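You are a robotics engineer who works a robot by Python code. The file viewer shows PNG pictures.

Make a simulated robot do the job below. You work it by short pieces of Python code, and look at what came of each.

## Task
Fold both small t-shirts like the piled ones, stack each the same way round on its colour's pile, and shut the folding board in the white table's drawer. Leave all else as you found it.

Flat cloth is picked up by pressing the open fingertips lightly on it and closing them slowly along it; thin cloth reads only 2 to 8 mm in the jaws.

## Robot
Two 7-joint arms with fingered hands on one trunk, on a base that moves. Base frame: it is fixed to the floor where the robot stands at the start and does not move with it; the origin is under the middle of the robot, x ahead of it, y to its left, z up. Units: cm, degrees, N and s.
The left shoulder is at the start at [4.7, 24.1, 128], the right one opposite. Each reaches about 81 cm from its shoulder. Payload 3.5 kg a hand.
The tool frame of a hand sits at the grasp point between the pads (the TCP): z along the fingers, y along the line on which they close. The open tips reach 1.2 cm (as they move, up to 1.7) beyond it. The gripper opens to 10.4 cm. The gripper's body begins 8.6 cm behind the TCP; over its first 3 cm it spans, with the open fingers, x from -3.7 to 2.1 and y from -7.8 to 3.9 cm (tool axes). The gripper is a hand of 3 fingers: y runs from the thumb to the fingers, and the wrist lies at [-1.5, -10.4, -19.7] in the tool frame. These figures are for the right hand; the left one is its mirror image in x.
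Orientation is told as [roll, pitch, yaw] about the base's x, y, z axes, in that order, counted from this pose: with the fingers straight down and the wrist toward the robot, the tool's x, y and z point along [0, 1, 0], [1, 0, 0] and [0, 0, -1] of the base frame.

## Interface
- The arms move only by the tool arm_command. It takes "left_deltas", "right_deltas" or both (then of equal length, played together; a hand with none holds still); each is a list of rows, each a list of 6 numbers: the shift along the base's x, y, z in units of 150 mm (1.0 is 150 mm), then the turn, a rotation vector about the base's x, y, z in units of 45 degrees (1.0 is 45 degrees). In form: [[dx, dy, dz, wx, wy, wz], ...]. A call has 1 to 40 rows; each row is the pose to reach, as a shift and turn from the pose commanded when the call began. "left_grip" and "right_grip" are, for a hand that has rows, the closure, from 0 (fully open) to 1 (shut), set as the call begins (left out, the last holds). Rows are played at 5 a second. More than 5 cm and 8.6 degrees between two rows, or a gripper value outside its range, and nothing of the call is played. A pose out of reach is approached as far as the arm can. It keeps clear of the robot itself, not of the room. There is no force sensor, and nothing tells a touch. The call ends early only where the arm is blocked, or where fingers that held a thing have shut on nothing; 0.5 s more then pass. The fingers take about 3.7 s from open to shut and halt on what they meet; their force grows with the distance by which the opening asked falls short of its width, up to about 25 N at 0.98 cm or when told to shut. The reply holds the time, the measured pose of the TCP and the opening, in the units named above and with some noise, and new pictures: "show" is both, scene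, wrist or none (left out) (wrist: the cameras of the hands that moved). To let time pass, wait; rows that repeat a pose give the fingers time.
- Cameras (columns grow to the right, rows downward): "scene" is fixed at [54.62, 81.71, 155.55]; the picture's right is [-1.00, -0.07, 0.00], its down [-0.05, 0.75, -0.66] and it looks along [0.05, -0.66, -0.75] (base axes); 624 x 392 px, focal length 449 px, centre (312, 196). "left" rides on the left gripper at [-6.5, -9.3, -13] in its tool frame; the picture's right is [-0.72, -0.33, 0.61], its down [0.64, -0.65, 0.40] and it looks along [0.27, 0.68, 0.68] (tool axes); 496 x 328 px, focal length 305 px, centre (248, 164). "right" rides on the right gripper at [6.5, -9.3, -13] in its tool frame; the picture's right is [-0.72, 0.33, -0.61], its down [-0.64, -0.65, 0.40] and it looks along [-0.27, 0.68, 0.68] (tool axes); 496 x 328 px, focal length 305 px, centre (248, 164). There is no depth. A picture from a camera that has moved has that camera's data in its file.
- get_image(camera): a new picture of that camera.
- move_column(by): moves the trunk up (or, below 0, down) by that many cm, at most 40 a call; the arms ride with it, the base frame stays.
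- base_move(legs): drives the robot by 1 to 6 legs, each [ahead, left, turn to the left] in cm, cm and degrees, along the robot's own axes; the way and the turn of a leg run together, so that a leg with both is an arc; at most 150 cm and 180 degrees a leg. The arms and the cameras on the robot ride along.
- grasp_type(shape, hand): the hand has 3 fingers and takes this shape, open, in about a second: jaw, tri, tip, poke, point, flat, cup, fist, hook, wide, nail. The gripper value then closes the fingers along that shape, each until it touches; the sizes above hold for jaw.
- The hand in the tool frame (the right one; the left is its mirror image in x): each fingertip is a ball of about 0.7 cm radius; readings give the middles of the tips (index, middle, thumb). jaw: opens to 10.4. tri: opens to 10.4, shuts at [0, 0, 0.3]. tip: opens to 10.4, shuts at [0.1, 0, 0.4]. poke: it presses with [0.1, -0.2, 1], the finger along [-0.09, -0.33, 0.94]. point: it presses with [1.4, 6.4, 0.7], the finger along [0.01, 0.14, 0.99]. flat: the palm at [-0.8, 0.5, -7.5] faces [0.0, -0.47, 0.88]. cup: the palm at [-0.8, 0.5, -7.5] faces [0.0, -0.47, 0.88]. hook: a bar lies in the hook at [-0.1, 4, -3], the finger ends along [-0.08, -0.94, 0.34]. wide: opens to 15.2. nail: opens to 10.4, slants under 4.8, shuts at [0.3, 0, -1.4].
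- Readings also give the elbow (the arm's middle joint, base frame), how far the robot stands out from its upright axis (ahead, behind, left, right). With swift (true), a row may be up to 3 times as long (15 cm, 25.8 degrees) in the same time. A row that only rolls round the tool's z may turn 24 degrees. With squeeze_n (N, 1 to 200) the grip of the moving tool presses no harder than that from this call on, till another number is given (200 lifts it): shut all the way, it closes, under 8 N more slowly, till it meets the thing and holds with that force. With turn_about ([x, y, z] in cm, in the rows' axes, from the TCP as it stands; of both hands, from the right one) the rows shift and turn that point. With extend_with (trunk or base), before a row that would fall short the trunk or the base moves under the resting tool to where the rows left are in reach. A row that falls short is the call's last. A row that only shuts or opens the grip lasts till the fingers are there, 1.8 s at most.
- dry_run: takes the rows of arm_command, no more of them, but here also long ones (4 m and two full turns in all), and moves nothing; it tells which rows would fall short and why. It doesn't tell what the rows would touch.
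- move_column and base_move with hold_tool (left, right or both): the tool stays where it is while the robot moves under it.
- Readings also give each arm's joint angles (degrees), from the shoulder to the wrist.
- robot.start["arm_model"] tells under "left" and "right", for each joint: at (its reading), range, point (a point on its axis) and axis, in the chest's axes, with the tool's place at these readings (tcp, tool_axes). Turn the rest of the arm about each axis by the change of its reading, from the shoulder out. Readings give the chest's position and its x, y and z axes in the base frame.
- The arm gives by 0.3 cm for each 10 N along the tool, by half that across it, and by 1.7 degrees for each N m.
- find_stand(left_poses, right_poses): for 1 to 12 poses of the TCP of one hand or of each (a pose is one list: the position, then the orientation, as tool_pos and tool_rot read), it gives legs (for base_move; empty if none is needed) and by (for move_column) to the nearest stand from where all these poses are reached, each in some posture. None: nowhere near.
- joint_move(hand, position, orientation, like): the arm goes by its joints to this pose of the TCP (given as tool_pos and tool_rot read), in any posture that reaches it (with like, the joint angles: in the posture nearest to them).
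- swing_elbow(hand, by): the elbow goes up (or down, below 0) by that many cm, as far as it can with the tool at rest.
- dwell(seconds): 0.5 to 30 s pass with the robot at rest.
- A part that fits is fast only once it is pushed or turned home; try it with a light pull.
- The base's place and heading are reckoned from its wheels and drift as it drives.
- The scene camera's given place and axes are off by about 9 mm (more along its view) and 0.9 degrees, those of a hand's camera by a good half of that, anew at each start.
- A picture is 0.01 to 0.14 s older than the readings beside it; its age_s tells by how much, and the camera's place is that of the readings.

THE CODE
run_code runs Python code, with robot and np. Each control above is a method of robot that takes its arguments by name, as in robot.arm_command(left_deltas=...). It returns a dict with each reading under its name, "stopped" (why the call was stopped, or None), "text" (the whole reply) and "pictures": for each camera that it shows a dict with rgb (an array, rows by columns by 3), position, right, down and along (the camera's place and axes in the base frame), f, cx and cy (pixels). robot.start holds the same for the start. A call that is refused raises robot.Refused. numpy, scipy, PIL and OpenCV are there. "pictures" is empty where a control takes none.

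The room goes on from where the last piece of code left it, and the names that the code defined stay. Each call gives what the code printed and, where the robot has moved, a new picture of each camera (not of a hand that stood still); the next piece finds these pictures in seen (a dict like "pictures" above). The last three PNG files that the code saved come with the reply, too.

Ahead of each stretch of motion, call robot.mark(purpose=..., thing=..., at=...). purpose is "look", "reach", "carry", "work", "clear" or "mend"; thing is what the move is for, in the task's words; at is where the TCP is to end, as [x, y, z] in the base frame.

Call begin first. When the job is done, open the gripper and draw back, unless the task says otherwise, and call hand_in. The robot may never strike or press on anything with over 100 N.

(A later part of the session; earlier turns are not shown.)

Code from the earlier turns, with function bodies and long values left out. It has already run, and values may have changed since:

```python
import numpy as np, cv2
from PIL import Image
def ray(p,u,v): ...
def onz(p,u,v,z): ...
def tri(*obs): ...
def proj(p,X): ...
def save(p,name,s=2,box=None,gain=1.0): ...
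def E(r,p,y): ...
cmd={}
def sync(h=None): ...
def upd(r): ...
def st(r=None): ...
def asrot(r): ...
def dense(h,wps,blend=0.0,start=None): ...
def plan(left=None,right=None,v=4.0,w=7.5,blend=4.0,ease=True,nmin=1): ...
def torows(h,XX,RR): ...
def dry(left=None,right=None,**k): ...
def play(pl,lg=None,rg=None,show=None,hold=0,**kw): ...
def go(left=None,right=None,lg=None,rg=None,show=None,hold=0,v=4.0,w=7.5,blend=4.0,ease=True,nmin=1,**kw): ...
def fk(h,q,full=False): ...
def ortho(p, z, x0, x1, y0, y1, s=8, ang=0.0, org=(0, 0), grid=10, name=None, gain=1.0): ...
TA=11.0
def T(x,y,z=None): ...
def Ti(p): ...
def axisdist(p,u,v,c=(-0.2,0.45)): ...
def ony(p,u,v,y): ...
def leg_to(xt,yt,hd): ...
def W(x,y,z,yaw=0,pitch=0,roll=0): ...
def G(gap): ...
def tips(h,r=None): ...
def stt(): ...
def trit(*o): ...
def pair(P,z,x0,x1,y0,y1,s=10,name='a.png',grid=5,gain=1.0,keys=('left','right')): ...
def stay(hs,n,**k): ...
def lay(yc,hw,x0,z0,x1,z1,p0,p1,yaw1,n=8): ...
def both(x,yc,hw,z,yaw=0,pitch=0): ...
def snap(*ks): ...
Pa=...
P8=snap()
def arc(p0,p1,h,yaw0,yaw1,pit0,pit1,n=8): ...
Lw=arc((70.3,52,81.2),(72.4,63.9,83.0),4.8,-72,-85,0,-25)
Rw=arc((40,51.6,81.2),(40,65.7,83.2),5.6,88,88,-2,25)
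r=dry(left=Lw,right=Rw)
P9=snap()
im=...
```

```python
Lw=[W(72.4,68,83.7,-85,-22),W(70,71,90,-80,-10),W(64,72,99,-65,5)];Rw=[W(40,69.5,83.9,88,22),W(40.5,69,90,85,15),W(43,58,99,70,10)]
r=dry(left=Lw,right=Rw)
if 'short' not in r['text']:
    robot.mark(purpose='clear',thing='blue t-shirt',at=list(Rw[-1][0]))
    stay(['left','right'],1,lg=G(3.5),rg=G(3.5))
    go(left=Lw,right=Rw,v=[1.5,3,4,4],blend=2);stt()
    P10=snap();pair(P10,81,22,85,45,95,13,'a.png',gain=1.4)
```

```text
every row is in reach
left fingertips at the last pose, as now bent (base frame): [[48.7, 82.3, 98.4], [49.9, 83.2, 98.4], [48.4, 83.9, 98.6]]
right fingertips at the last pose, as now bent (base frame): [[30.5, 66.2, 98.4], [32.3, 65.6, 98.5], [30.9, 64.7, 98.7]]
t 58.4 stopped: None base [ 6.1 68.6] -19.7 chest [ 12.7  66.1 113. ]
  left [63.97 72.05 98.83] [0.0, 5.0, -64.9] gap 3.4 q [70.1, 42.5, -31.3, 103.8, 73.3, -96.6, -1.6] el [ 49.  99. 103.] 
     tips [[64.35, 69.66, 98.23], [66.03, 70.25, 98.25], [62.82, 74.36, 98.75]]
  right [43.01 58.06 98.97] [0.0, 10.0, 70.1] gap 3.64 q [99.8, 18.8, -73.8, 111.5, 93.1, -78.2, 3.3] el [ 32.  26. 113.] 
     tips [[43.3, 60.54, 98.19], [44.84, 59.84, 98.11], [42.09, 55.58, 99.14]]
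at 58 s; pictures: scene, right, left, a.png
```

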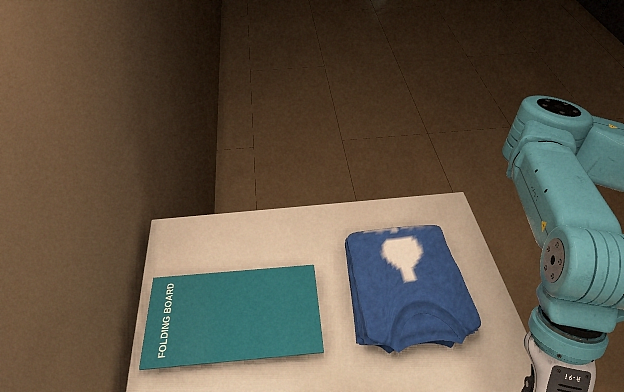

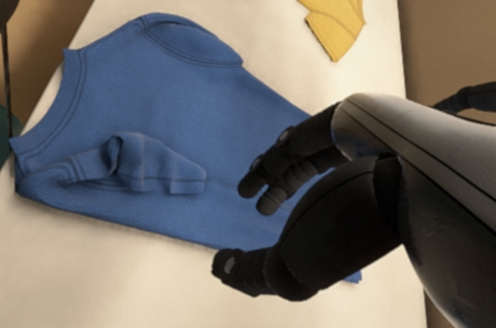

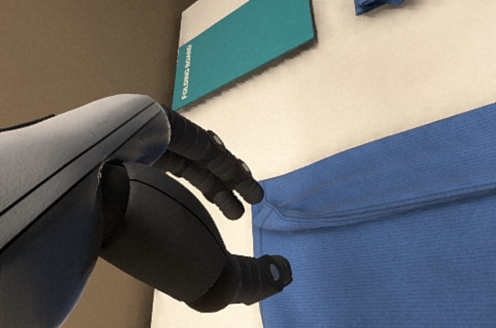

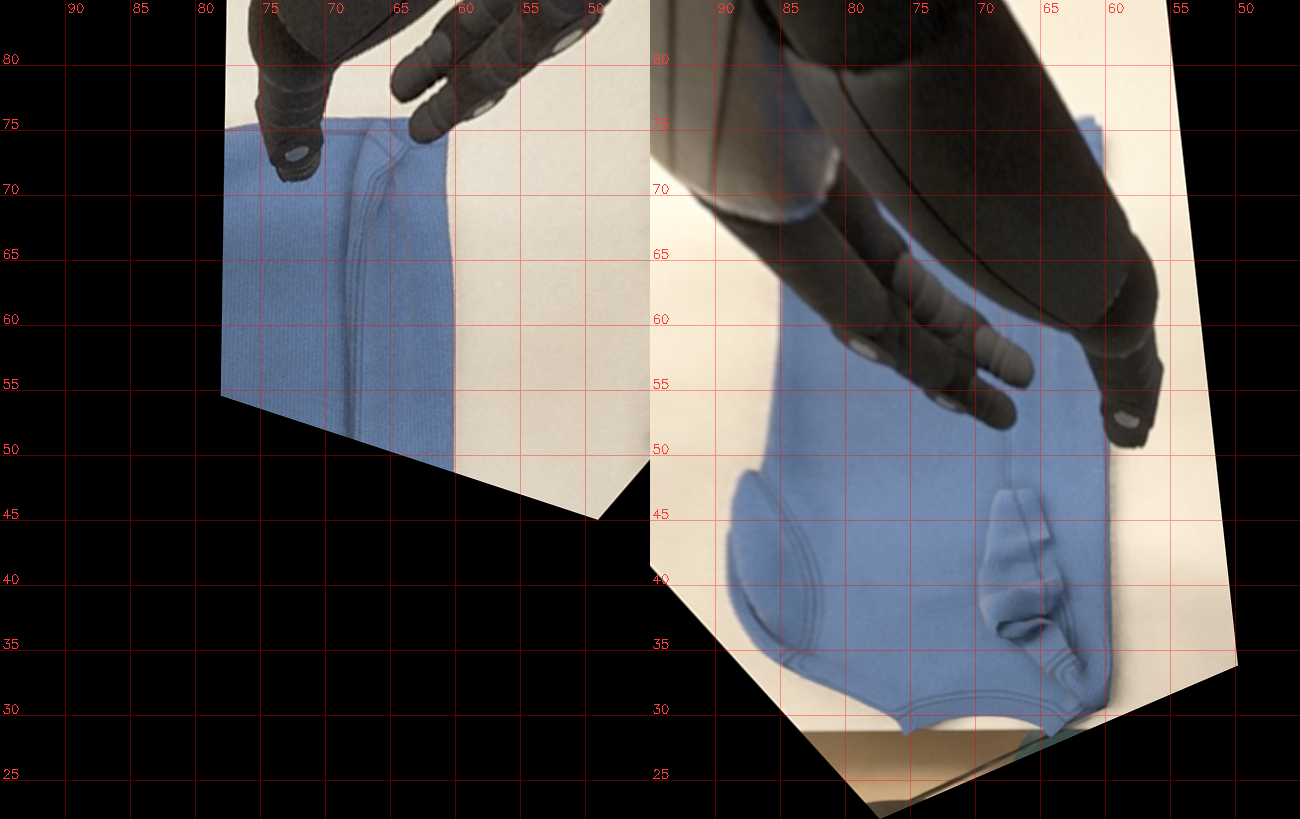

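```python
save(P10['right'],'a.png',6,(0,100,230,250),gain=1.6)
save(P10['right'],'b.png',7,(110,0,270,100),gain=1.6)
```

```text
at 58 s; pictures: a.png, b.png
```

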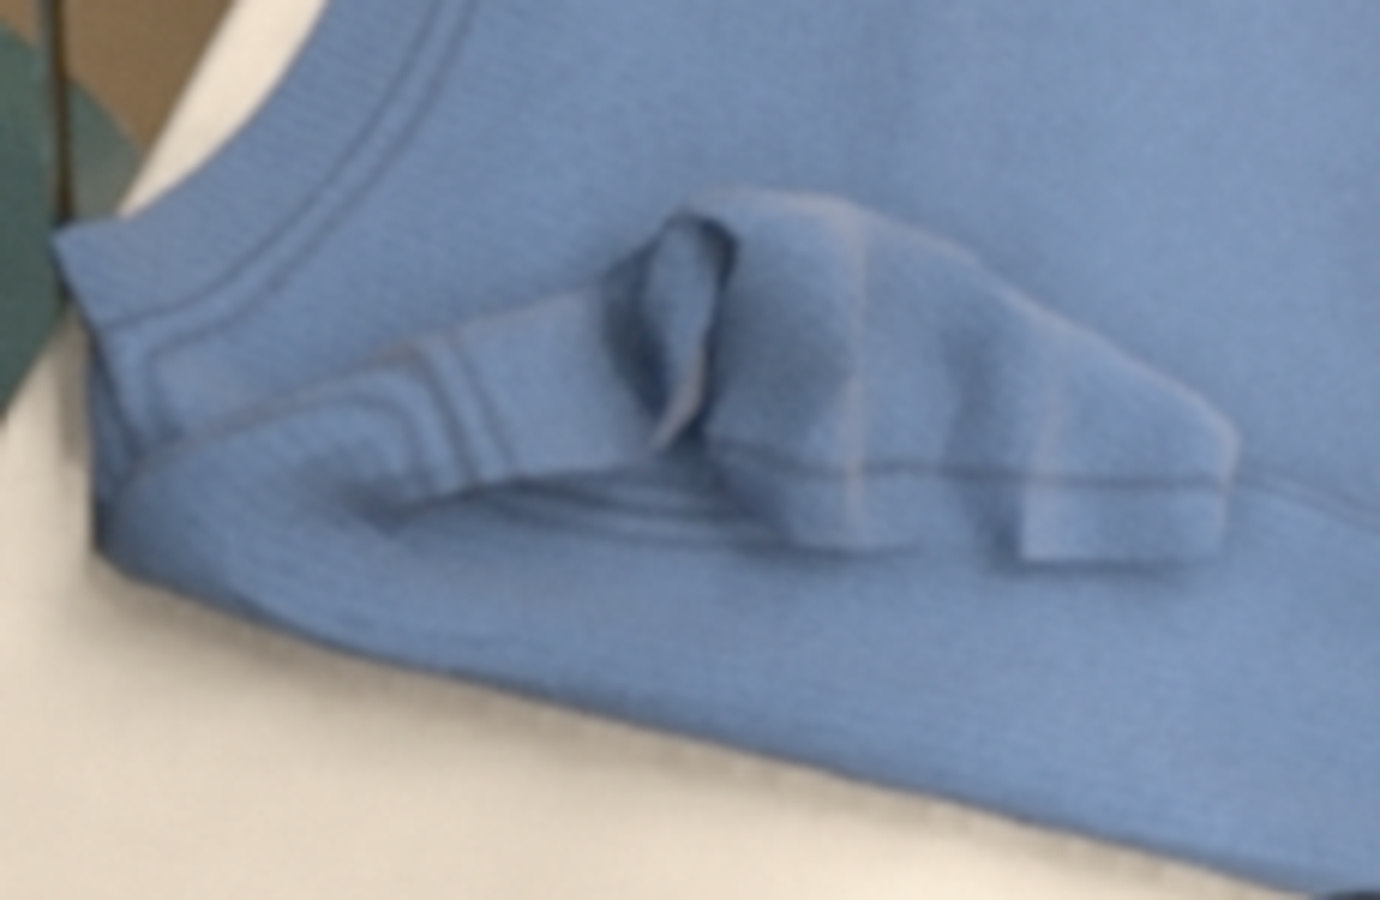

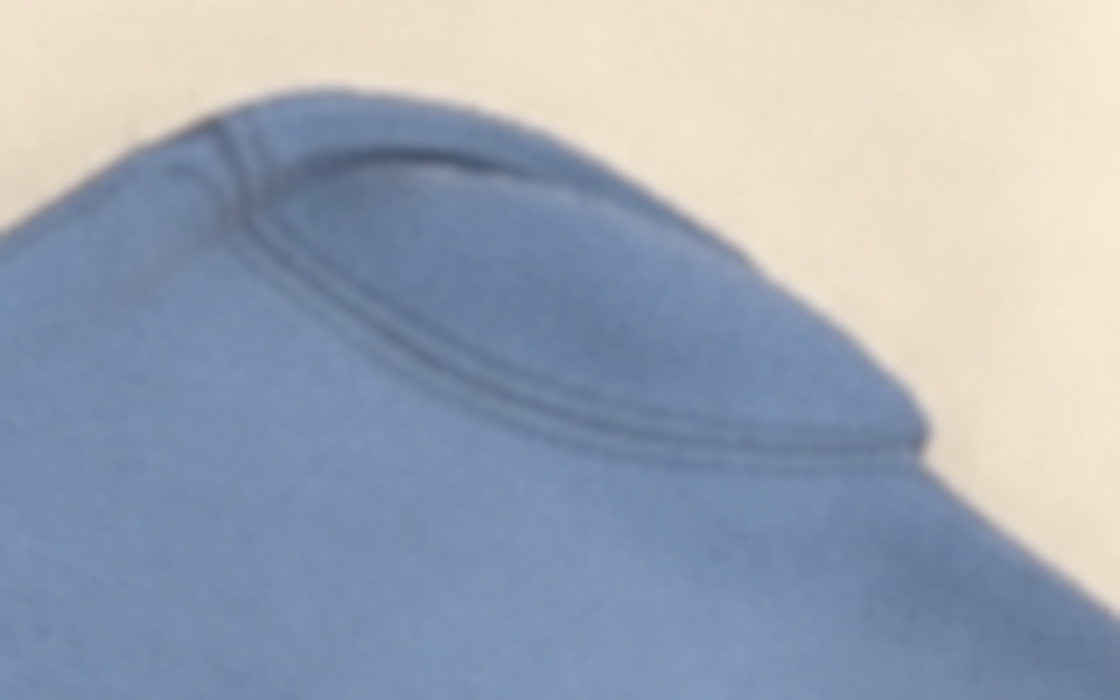

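```python
robot.mark(purpose='reach',thing='blue t-shirt',at=list(T(69,80,90)))
r=upd(robot.base_move(legs=[[0,0,40]]));sync();stt()
Lw=[W(41,90,91,-85,0)];Rw=[W(68,80,90,65,0)]
r=dry(left=Lw,right=Rw)
if 'short' not in r['text']:
    go(left=Lw,right=Rw,v=4.6,w=8.3,lg=G(4.5),rg=G(4.5));stt()
    P11=snap();pair(P11,81,22,85,48,98,13,'a.png',gain=1.4)
```

```text
t 60.5 stopped: None base [ 6.1 68.2] 20.3 chest [ 12.6  71.  113.1]
  left [ 48.07 108.59  98.8 ] [-0.1, 4.9, -24.8] gap 3.4 q [70.0, 42.5, -31.2, 103.8, 73.3, -96.5, -1.8] el [ 19. 120. 103.] 
     tips [[49.91, 107.01, 98.21], [50.8, 108.54, 98.22], [45.7, 109.62, 98.71]]
  right [41.05 84.37 98.93] [0.0, 10.2, 110.2] gap 3.64 q [99.9, 18.7, -73.9, 111.5, 93.1, -78.3, 3.3] el [ 53.  53. 113.] 
     tips [[39.68, 86.45, 98.14], [41.31, 86.9, 98.06], [41.94, 81.88, 99.11]]
every row is in reach
left fingertips at the last pose, as now bent (base frame): [[23.2, 93.7, 90.6], [24.8, 94.0, 90.6], [22.4, 98.6, 90.7]]
right fingertips at the last pose, as now bent (base frame): [[51.5, 94.1, 89.6], [53.2, 93.5, 89.6], [50.9, 89.0, 89.7]]
t 62.9 stopped: None base [ 6.1 68.2] 20.3 chest [ 12.6  71.  113. ]
  left [40.99 89.97 91.01] [0.0, 0.0, -85.2] gap 4.32 q [60.0, 29.5, -41.2, 114.8, 88.0, -95.1, -35.5] el [ 22. 114.  96.] 
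     tips [[40.67, 87.06, 90.66], [42.36, 87.1, 90.64], [40.76, 92.95, 90.74]]
  right [68.   79.92 89.97] [0.1, 0.0, 65.0] gap 4.48 q [87.7, 33.1, -74.2, 83.9, 75.1, -59.8, 4.4] el [ 52.  45. 107.] 
     tips [[68.71, 82.86, 89.6], [70.21, 82.1, 89.56], [66.66, 77.27, 89.67]]
at 63 s; pictures: scene, right, left, a.png
```

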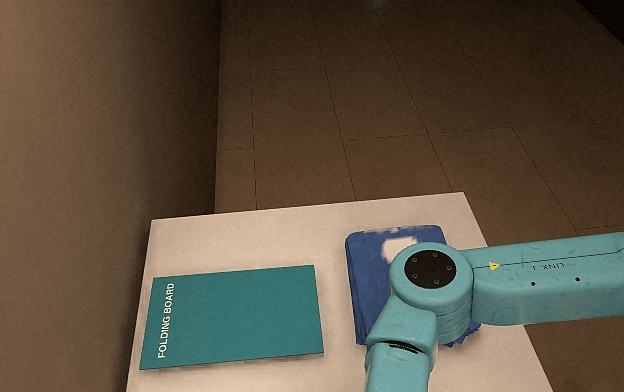

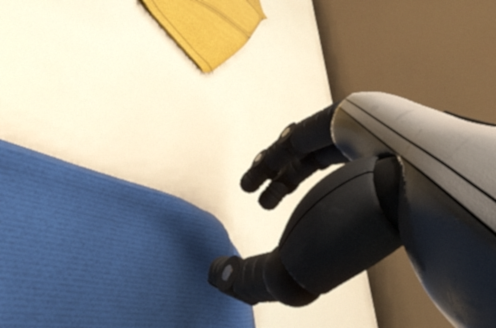

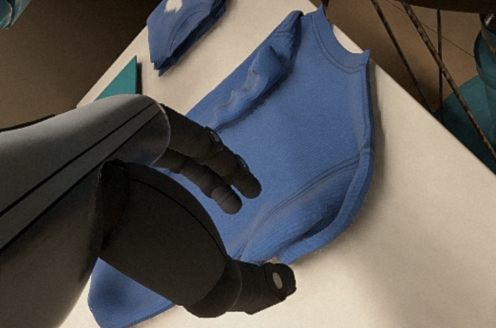

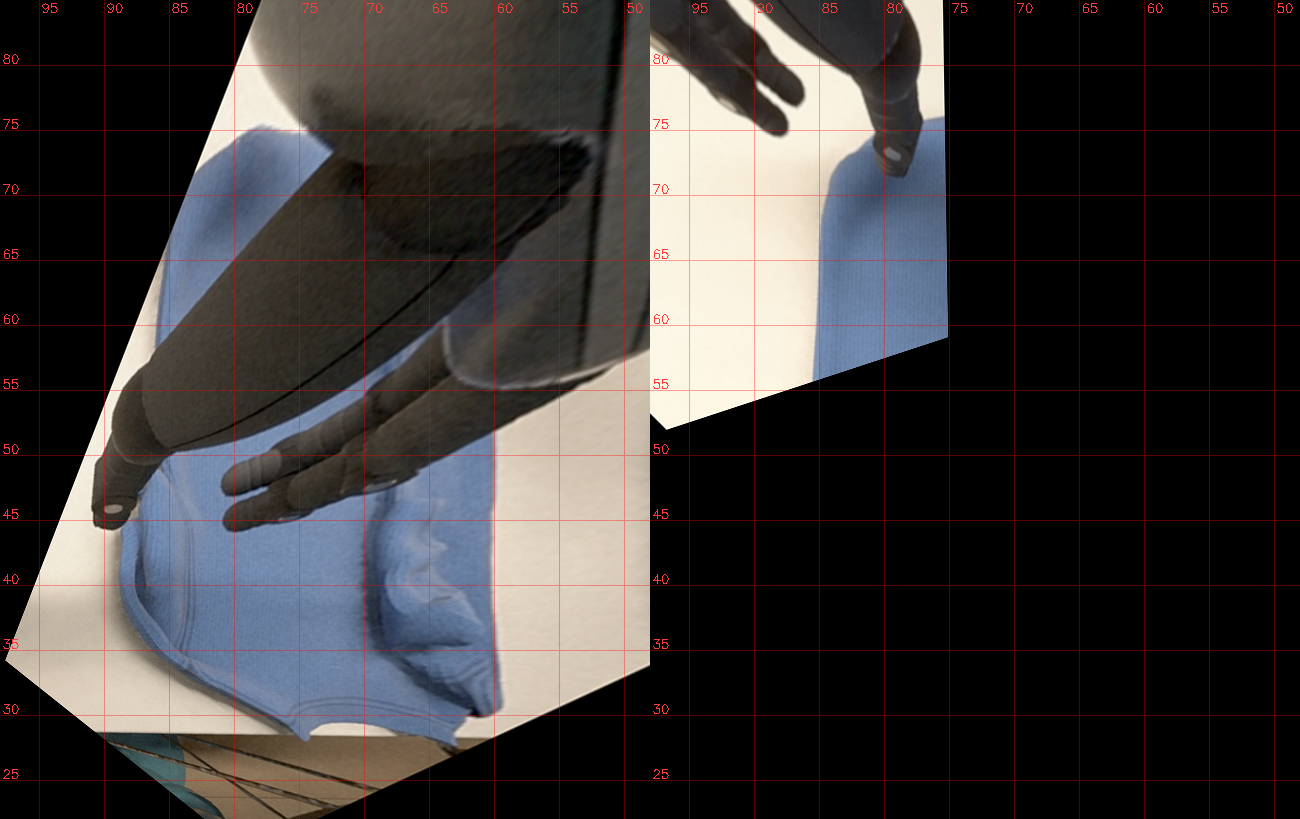

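```python
save(P11['left'],'a.png',5,(190,0,400,300),gain=1.6)
save(P11['left'],'b.png',8,(70,240,200,328),gain=1.8)
print(trit((P10['right'],117,137),(P11['left'],267,47)))
```

```text
(array([35.9 , 66.76, 84.24]), [0.38, 0.38])
at 63 s; pictures: a.png, b.png
```

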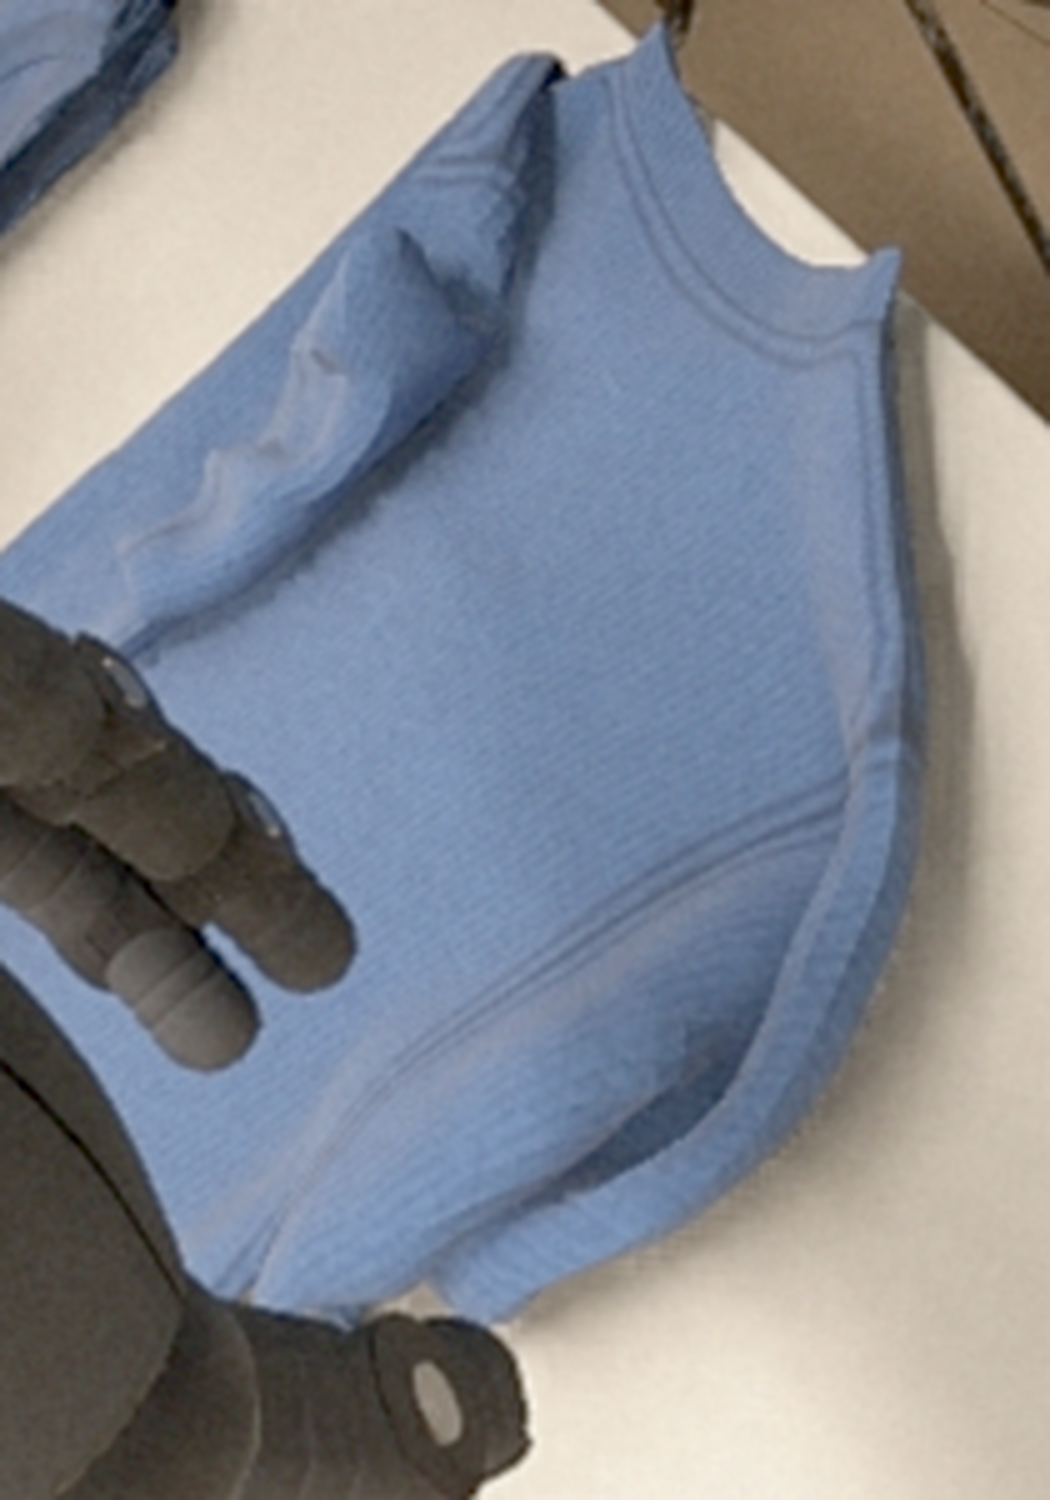

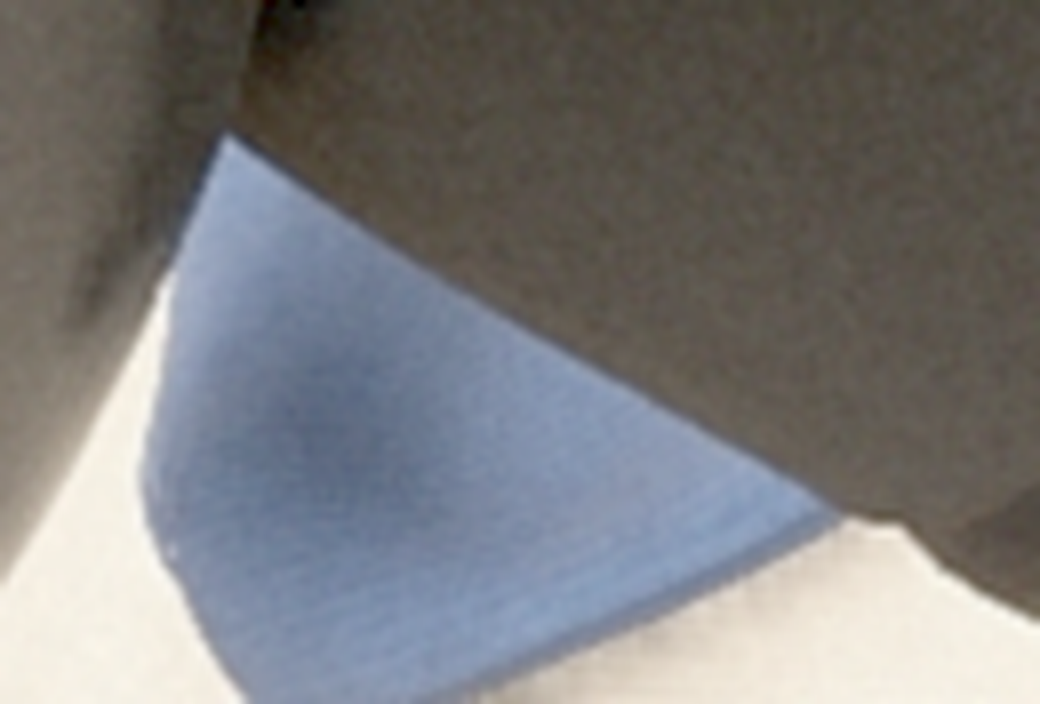

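```python
print(trit((P10['right'],170,192),(P11['left'],232,91)),trit((P10['right'],203,192),(P11['left'],214,108)),trit((P10['right'],142,191),(P11['left'],250,69)))
Lw=[W(41.5,68,89.5,-85,0)]
r=dry(left=Lw)
if 'short' not in r['text']:
    robot.mark(purpose='mend',thing='blue t-shirt',at=list(T(41.5,65,82.5)))
    go(left=Lw,lg=G(3));stt()
    P12=snap('left');save(P12['left'],'a.png',4,(190,60,440,328),gain=1.7)
```

```text
(array([43.13, 64.16, 81.4 ]), [0.34, 0.34]) (array([46.42, 65.15, 82.07]), [0.52, 0.52]) (array([39.87, 63.25, 81.49]), [0.7, 0.7])
every row is in reach
left fingertips at the last pose, as now bent (base frame): [[28.0, 71.7, 89.1], [29.7, 72.1, 89.1], [27.0, 77.5, 89.2]]
t 64.9 stopped: None base [ 6.1 68.2] 20.3 chest [ 12.6  71.  113. ]
  left [41.5  67.91 89.5 ] [-0.1, 0.1, -85.1] gap 3.04 q [65.9, -0.3, -63.4, 106.1, 68.0, -85.3, -14.3] el [ 31. 100.  96.] 
     tips [[41.11, 65.73, 89.16], [42.85, 65.8, 89.17], [41.37, 70.18, 89.25]]
  right [67.98 79.94 90.  ] [0.1, 0.0, 65.0] gap 4.48 q [87.6, 33.1, -74.3, 83.9, 75.1, -59.8, 4.4] el [ 52.  45. 107.] 
     tips [[68.69, 82.87, 89.63], [70.19, 82.12, 89.59], [66.64, 77.28, 89.7]]
at 65 s; pictures: scene, left, a.png
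```

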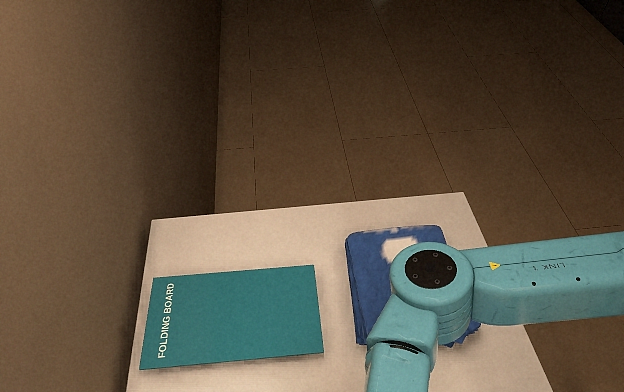

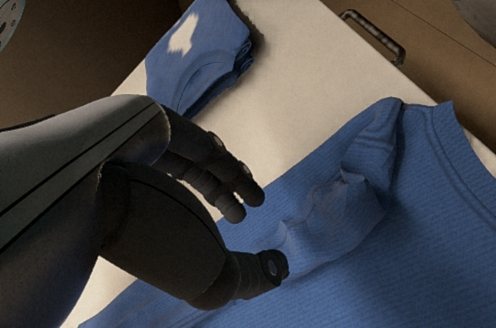

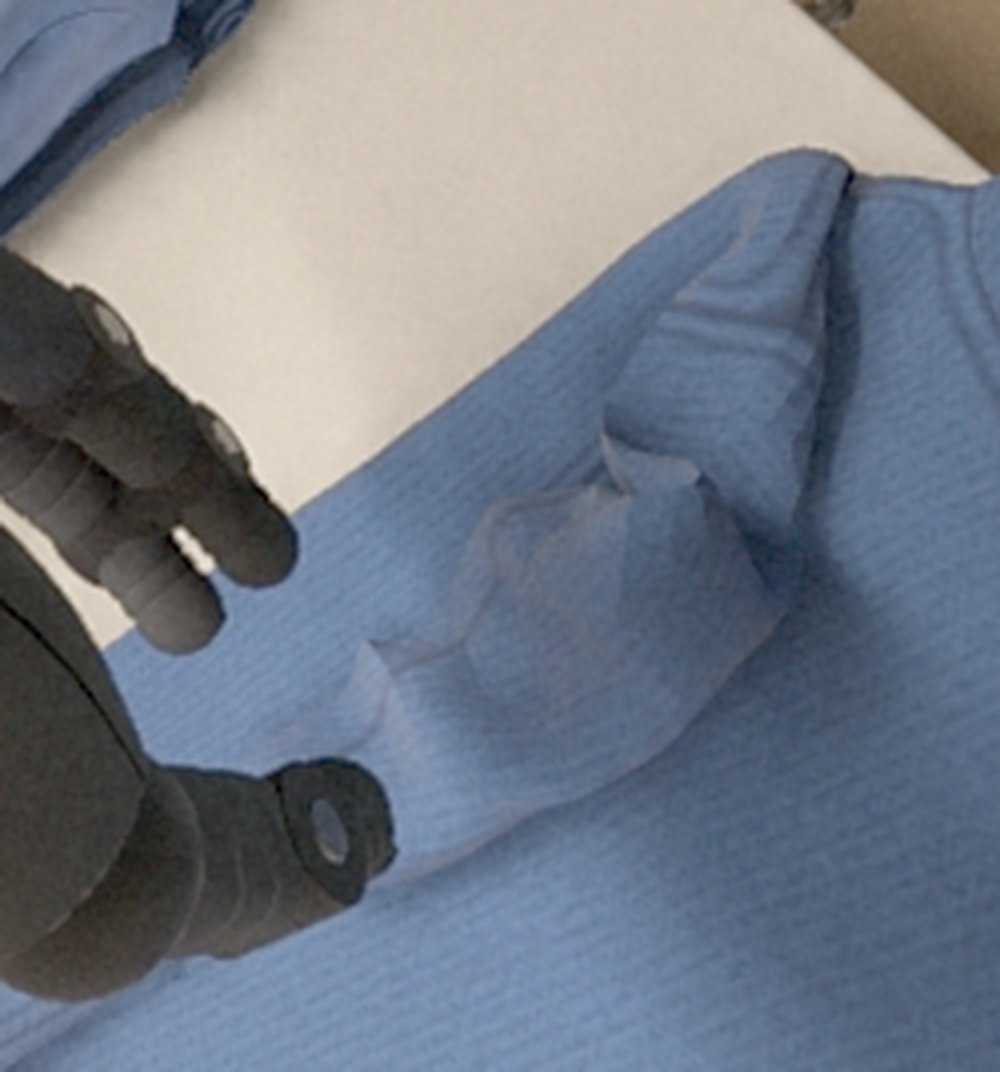

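```python
a,b=P11['left'],P12['left']
for n,(u1,v1,u2,v2) in dict(A=(270,46,341,168),B=(232,91,283,221),C=(251,69,313,187),D=(279,56,364,178),E=(291,64,386,212),sh=(301,12,402,103)).items():
    print(n,trit((a,u1,v1),(b,u2,v2)))
print('handle',[[Ti(onz(b,u,v,z)).round(1) for u,v in ((350,12),(403,52))] for z in (70,73)])
save(b,'a.png',6,(310,0,450,90),gain=2)
```

```text
A (array([35.96, 63.42, 82.08]), [0.61, 0.61])
B (array([42.98, 63.83, 81.15]), [0.1, 0.1])
C (array([39.36, 62.54, 80.85]), [0.15, 0.15])
D (array([35.5 , 64.27, 80.54]), [0.23, 0.23])
E (array([35.23, 67.61, 80.89]), [0.58, 0.58])
sh (array([30.  , 60.79, 80.88]), [0.15, 0.15])
handle [[array([23.9, 33. , 70. ]), array([23.8, 46.5, 70. ])], [array([24.9, 37. , 73. ]), array([24.8, 49.3, 73. ])]]
at 65 s; pictures: a.png
```

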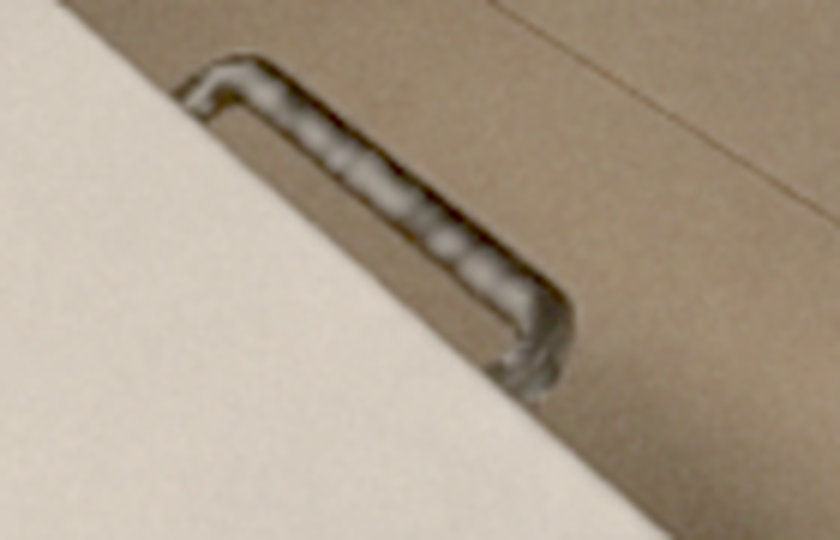

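```python
robot.mark(purpose='mend',thing='blue t-shirt',at=list(T(40.8,63.9,82)))
go(left=[W(40.8,63.9,85,-85,0),W(40.8,63.9,81.9,-85,0)],v=[3,3,1.3],blend=2)
Pa=snap('left')
stay(['left'],1,lg=1)
Pb=snap('left');stt()
go(left=[W(40.8,65,84.5,-85,-3),W(40.8,67.5,86,-85,-8)],v=1.6);stt()
Pc=snap('left')
Image.fromarray((255*(np.hstack([p['left']['rgb'][:,160:] for p in (Pa,Pb,Pc)])/255.)**(1/1.6)).astype(np.uint8)).resize((1512,492),Image.LANCZOS).save('a.png')
```

```text
t 68.5 stopped: None base [ 6.1 68.2] 20.3 chest [ 12.6  71.  113. ]
  left [40.81 63.84 81.9 ] [0.0, 0.0, -85.1] gap 0.0 q [67.6, -1.1, -79.9, 99.2, 65.4, -68.0, -12.9] el [ 31. 100.  96.] 
     tips [[40.23, 63.45, 81.47], [41.92, 63.97, 81.44], [40.76, 64.52, 81.51]]
  right [67.98 79.93 90.  ] [0.1, 0.0, 65.0] gap 4.48 q [87.6, 33.1, -74.3, 83.9, 75.1, -59.8, 4.4] el [ 52.  45. 107.] 
     tips [[68.69, 82.86, 89.63], [70.19, 82.11, 89.59], [66.64, 77.27, 89.7]]
t 70.2 stopped: None base [ 6.1 68.2] 20.3 chest [ 12.6  71.  113. ]
  left [40.85 67.43 85.99] [-0.1, -7.9, -85.1] gap 0.0 q [67.0, 8.5, -72.9, 108.3, 72.0, -66.0, -16.6] el [ 29. 105.  96.] 
     tips [[40.27, 67.0, 85.61], [41.96, 67.51, 85.53], [40.77, 67.99, 85.61]]
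  right [67.99 79.92 89.99] [0.1, 0.0, 65.0] gap 4.48 q [87.6, 33.1, -74.3, 83.9, 75.1, -59.8, 4.4] el [ 52.  45. 107.] 
     tips [[68.69, 82.85, 89.62], [70.2, 82.1, 89.58], [66.65, 77.26, 89.69]]
at 70 s; pictures: scene, left, a.png
```

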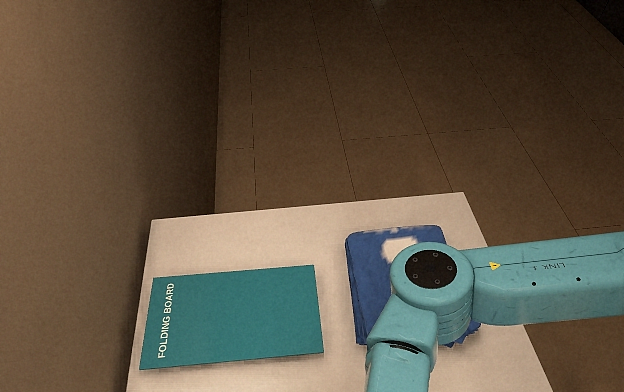

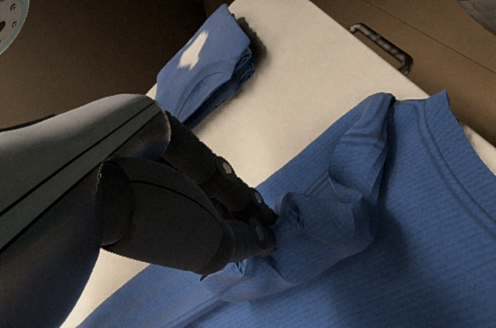

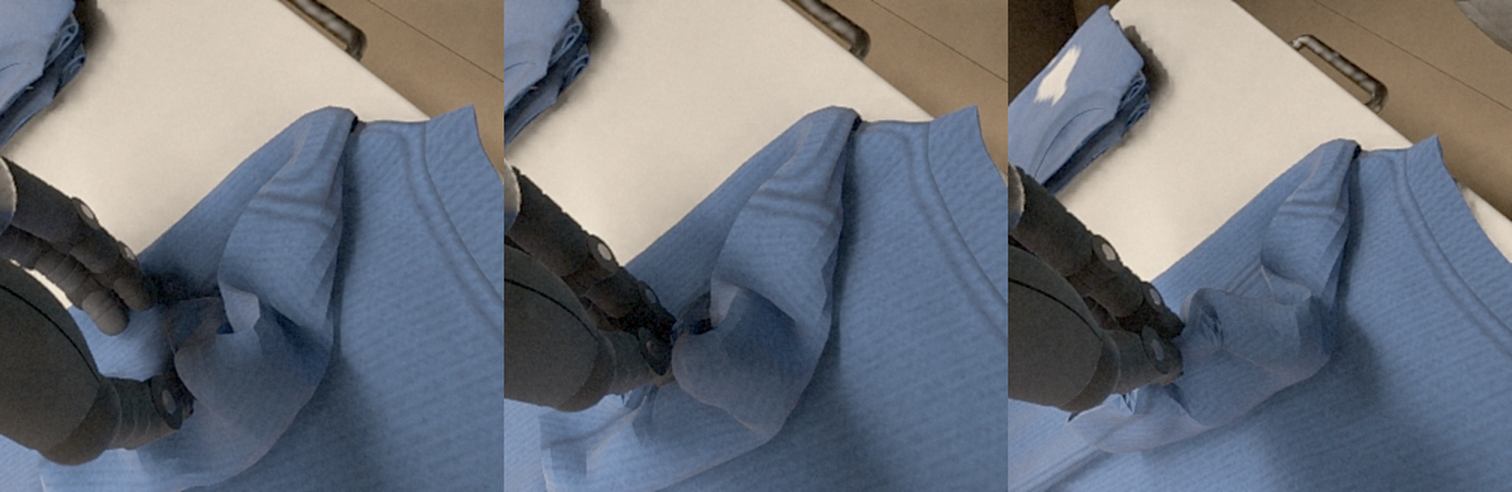

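```python
print({h:Ti(cmd[h][0]).round(2) for h in cmd})
robot.mark(purpose='mend',thing='blue t-shirt',at=list(T(41.5,73.8,83)))
go(left=[W(41,71,85.5,-85,-18),W(41.5,73.8,83,-85,-28)],v=1.6,blend=2);stt()
P13=snap('left');save(P13['left'],'a.png',4,(190,40,496,328),gain=1.7)
```

```text
{'left': array([40.8, 67.5, 86. ]), 'right': array([68., 80., 90.])}
t 72.1 stopped: None base [ 6.1 68.2] 20.3 chest [ 12.6  71.  113. ]
  left [41.56 73.79 83.02] [0.1, -27.7, -85.1] gap 0.0 q [51.6, 24.8, -63.0, 106.6, 93.0, -53.4, -50.6] el [ 21. 111.  92.] 
     tips [[41.0, 73.24, 82.79], [42.69, 73.7, 82.6], [41.58, 74.25, 82.5]]
  right [67.99 79.92 90.  ] [0.1, 0.0, 65.0] gap 4.48 q [87.6, 33.1, -74.3, 83.9, 75.1, -59.8, 4.4] el [ 52.  45. 107.] 
     tips [[68.69, 82.85, 89.63], [70.2, 82.1, 89.59], [66.65, 77.26, 89.7]]
at 72 s; pictures: scene, left, a.png
```

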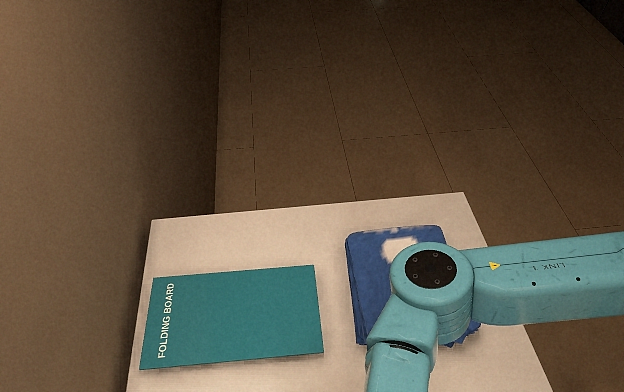

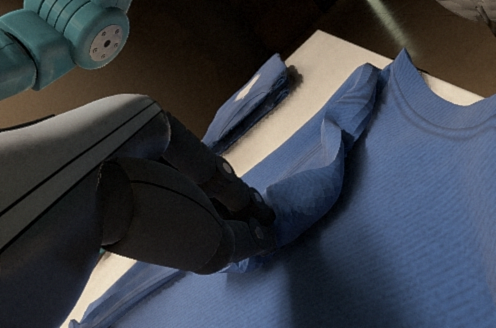

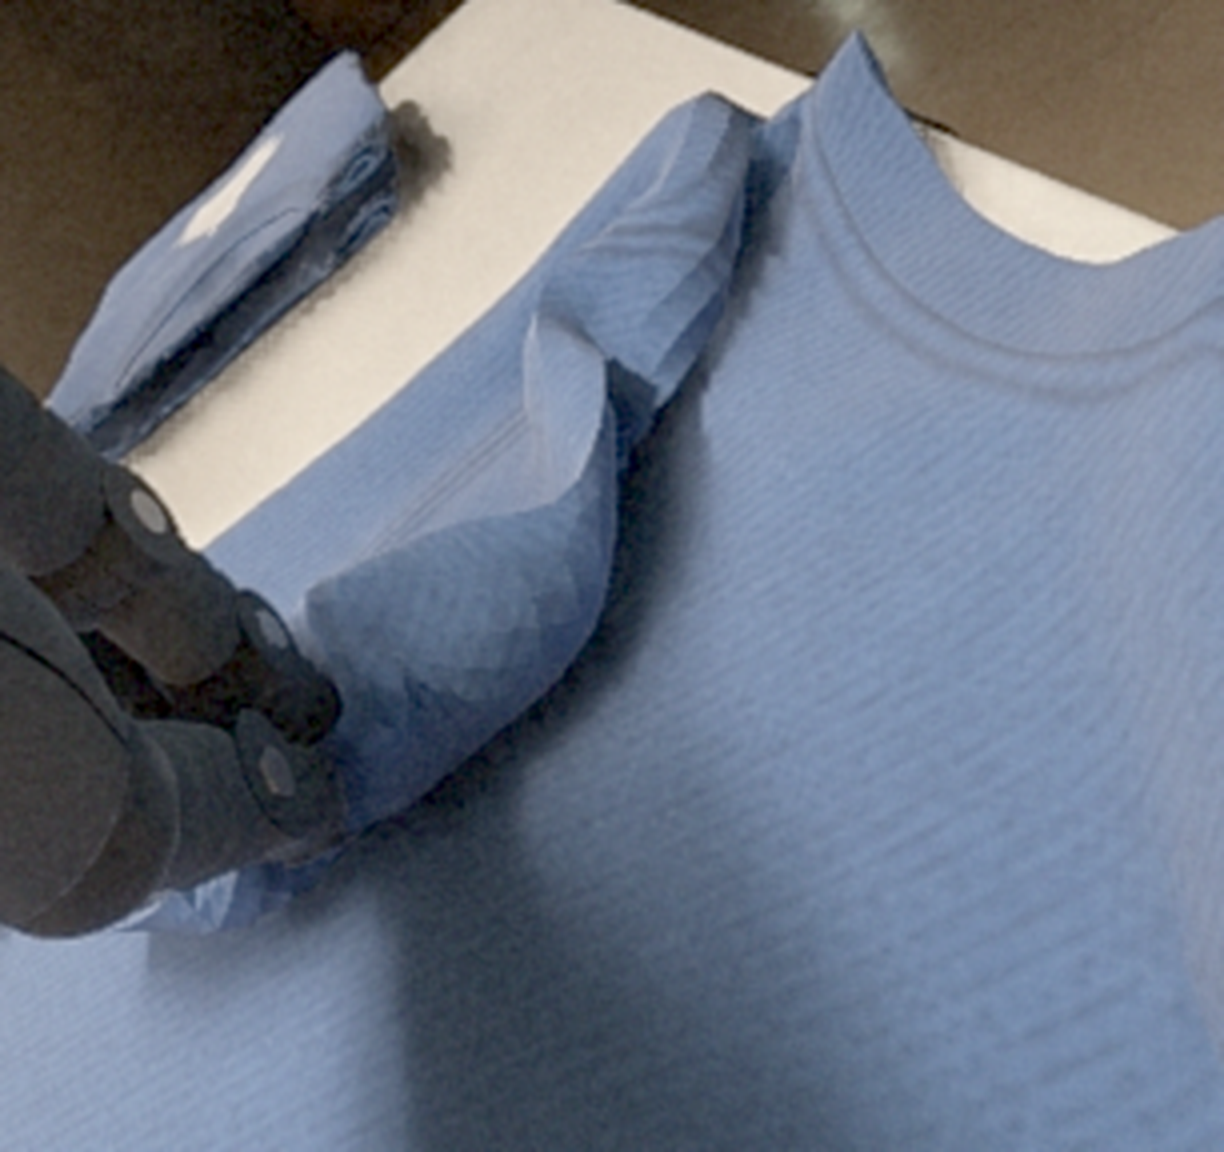

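```python
im=np.hstack([ortho(p,81.0,22,70,48,90,16,ang=TA,grid=5,gain=1.6) for p in (P12['left'],P13['left'])]);Image.fromarray(im).save('a.png')
```

```text
at 72 s; pictures: a.png
```

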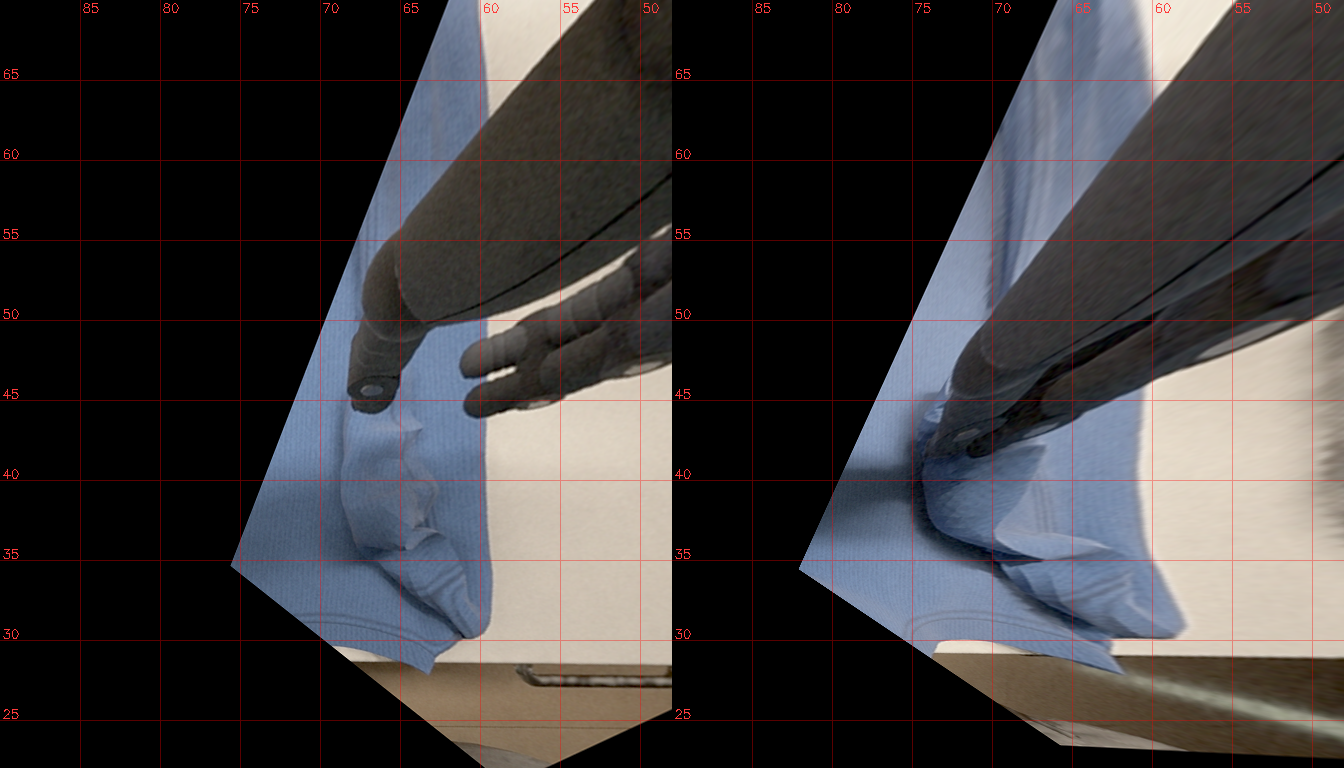

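```python
robot.mark(purpose='clear',thing='blue t-shirt',at=list(T(42,88,91)))
go(left=[W(41.2,73.0,83.3,-85,-16)],lg=G(4.5),nmin=7,ease=False)
go(left=[W(40.8,78.5,83.4,-85,-14),W(41,82,88,-85,-10),W(42,89,90,-85,-5)],v=[1.6,2,3.5,3.5],blend=2);stt()
P14=snap('left');save(P14['left'],'b.png',4,(160,0,440,328),gain=1.7)
ortho(P14['left'],81.0,22,80,48,100,16,ang=TA,grid=5,gain=1.6,name='a.png');
```

```text
t 76.2 stopped: None base [ 6.1 68.2] 20.3 chest [ 12.6  71.  113. ]
  left [41.98 88.97 90.05] [0.0, -5.2, -84.9] gap 4.48 q [70.5, 38.5, -59.0, 112.1, 98.4, -75.4, -40.4] el [ 21. 118. 101.] 
     tips [[41.61, 85.99, 89.92], [43.32, 86.14, 89.96], [41.69, 91.92, 89.46]]
  right [67.99 79.93 89.99] [0.1, 0.0, 65.0] gap 4.48 q [87.6, 33.1, -74.3, 83.9, 75.1, -59.7, 4.4] el [ 52.  45. 107.] 
     tips [[68.7, 82.86, 89.62], [70.2, 82.11, 89.58], [66.65, 77.27, 89.69]]
at 76 s; pictures: scene, left, b.png, a.png
```

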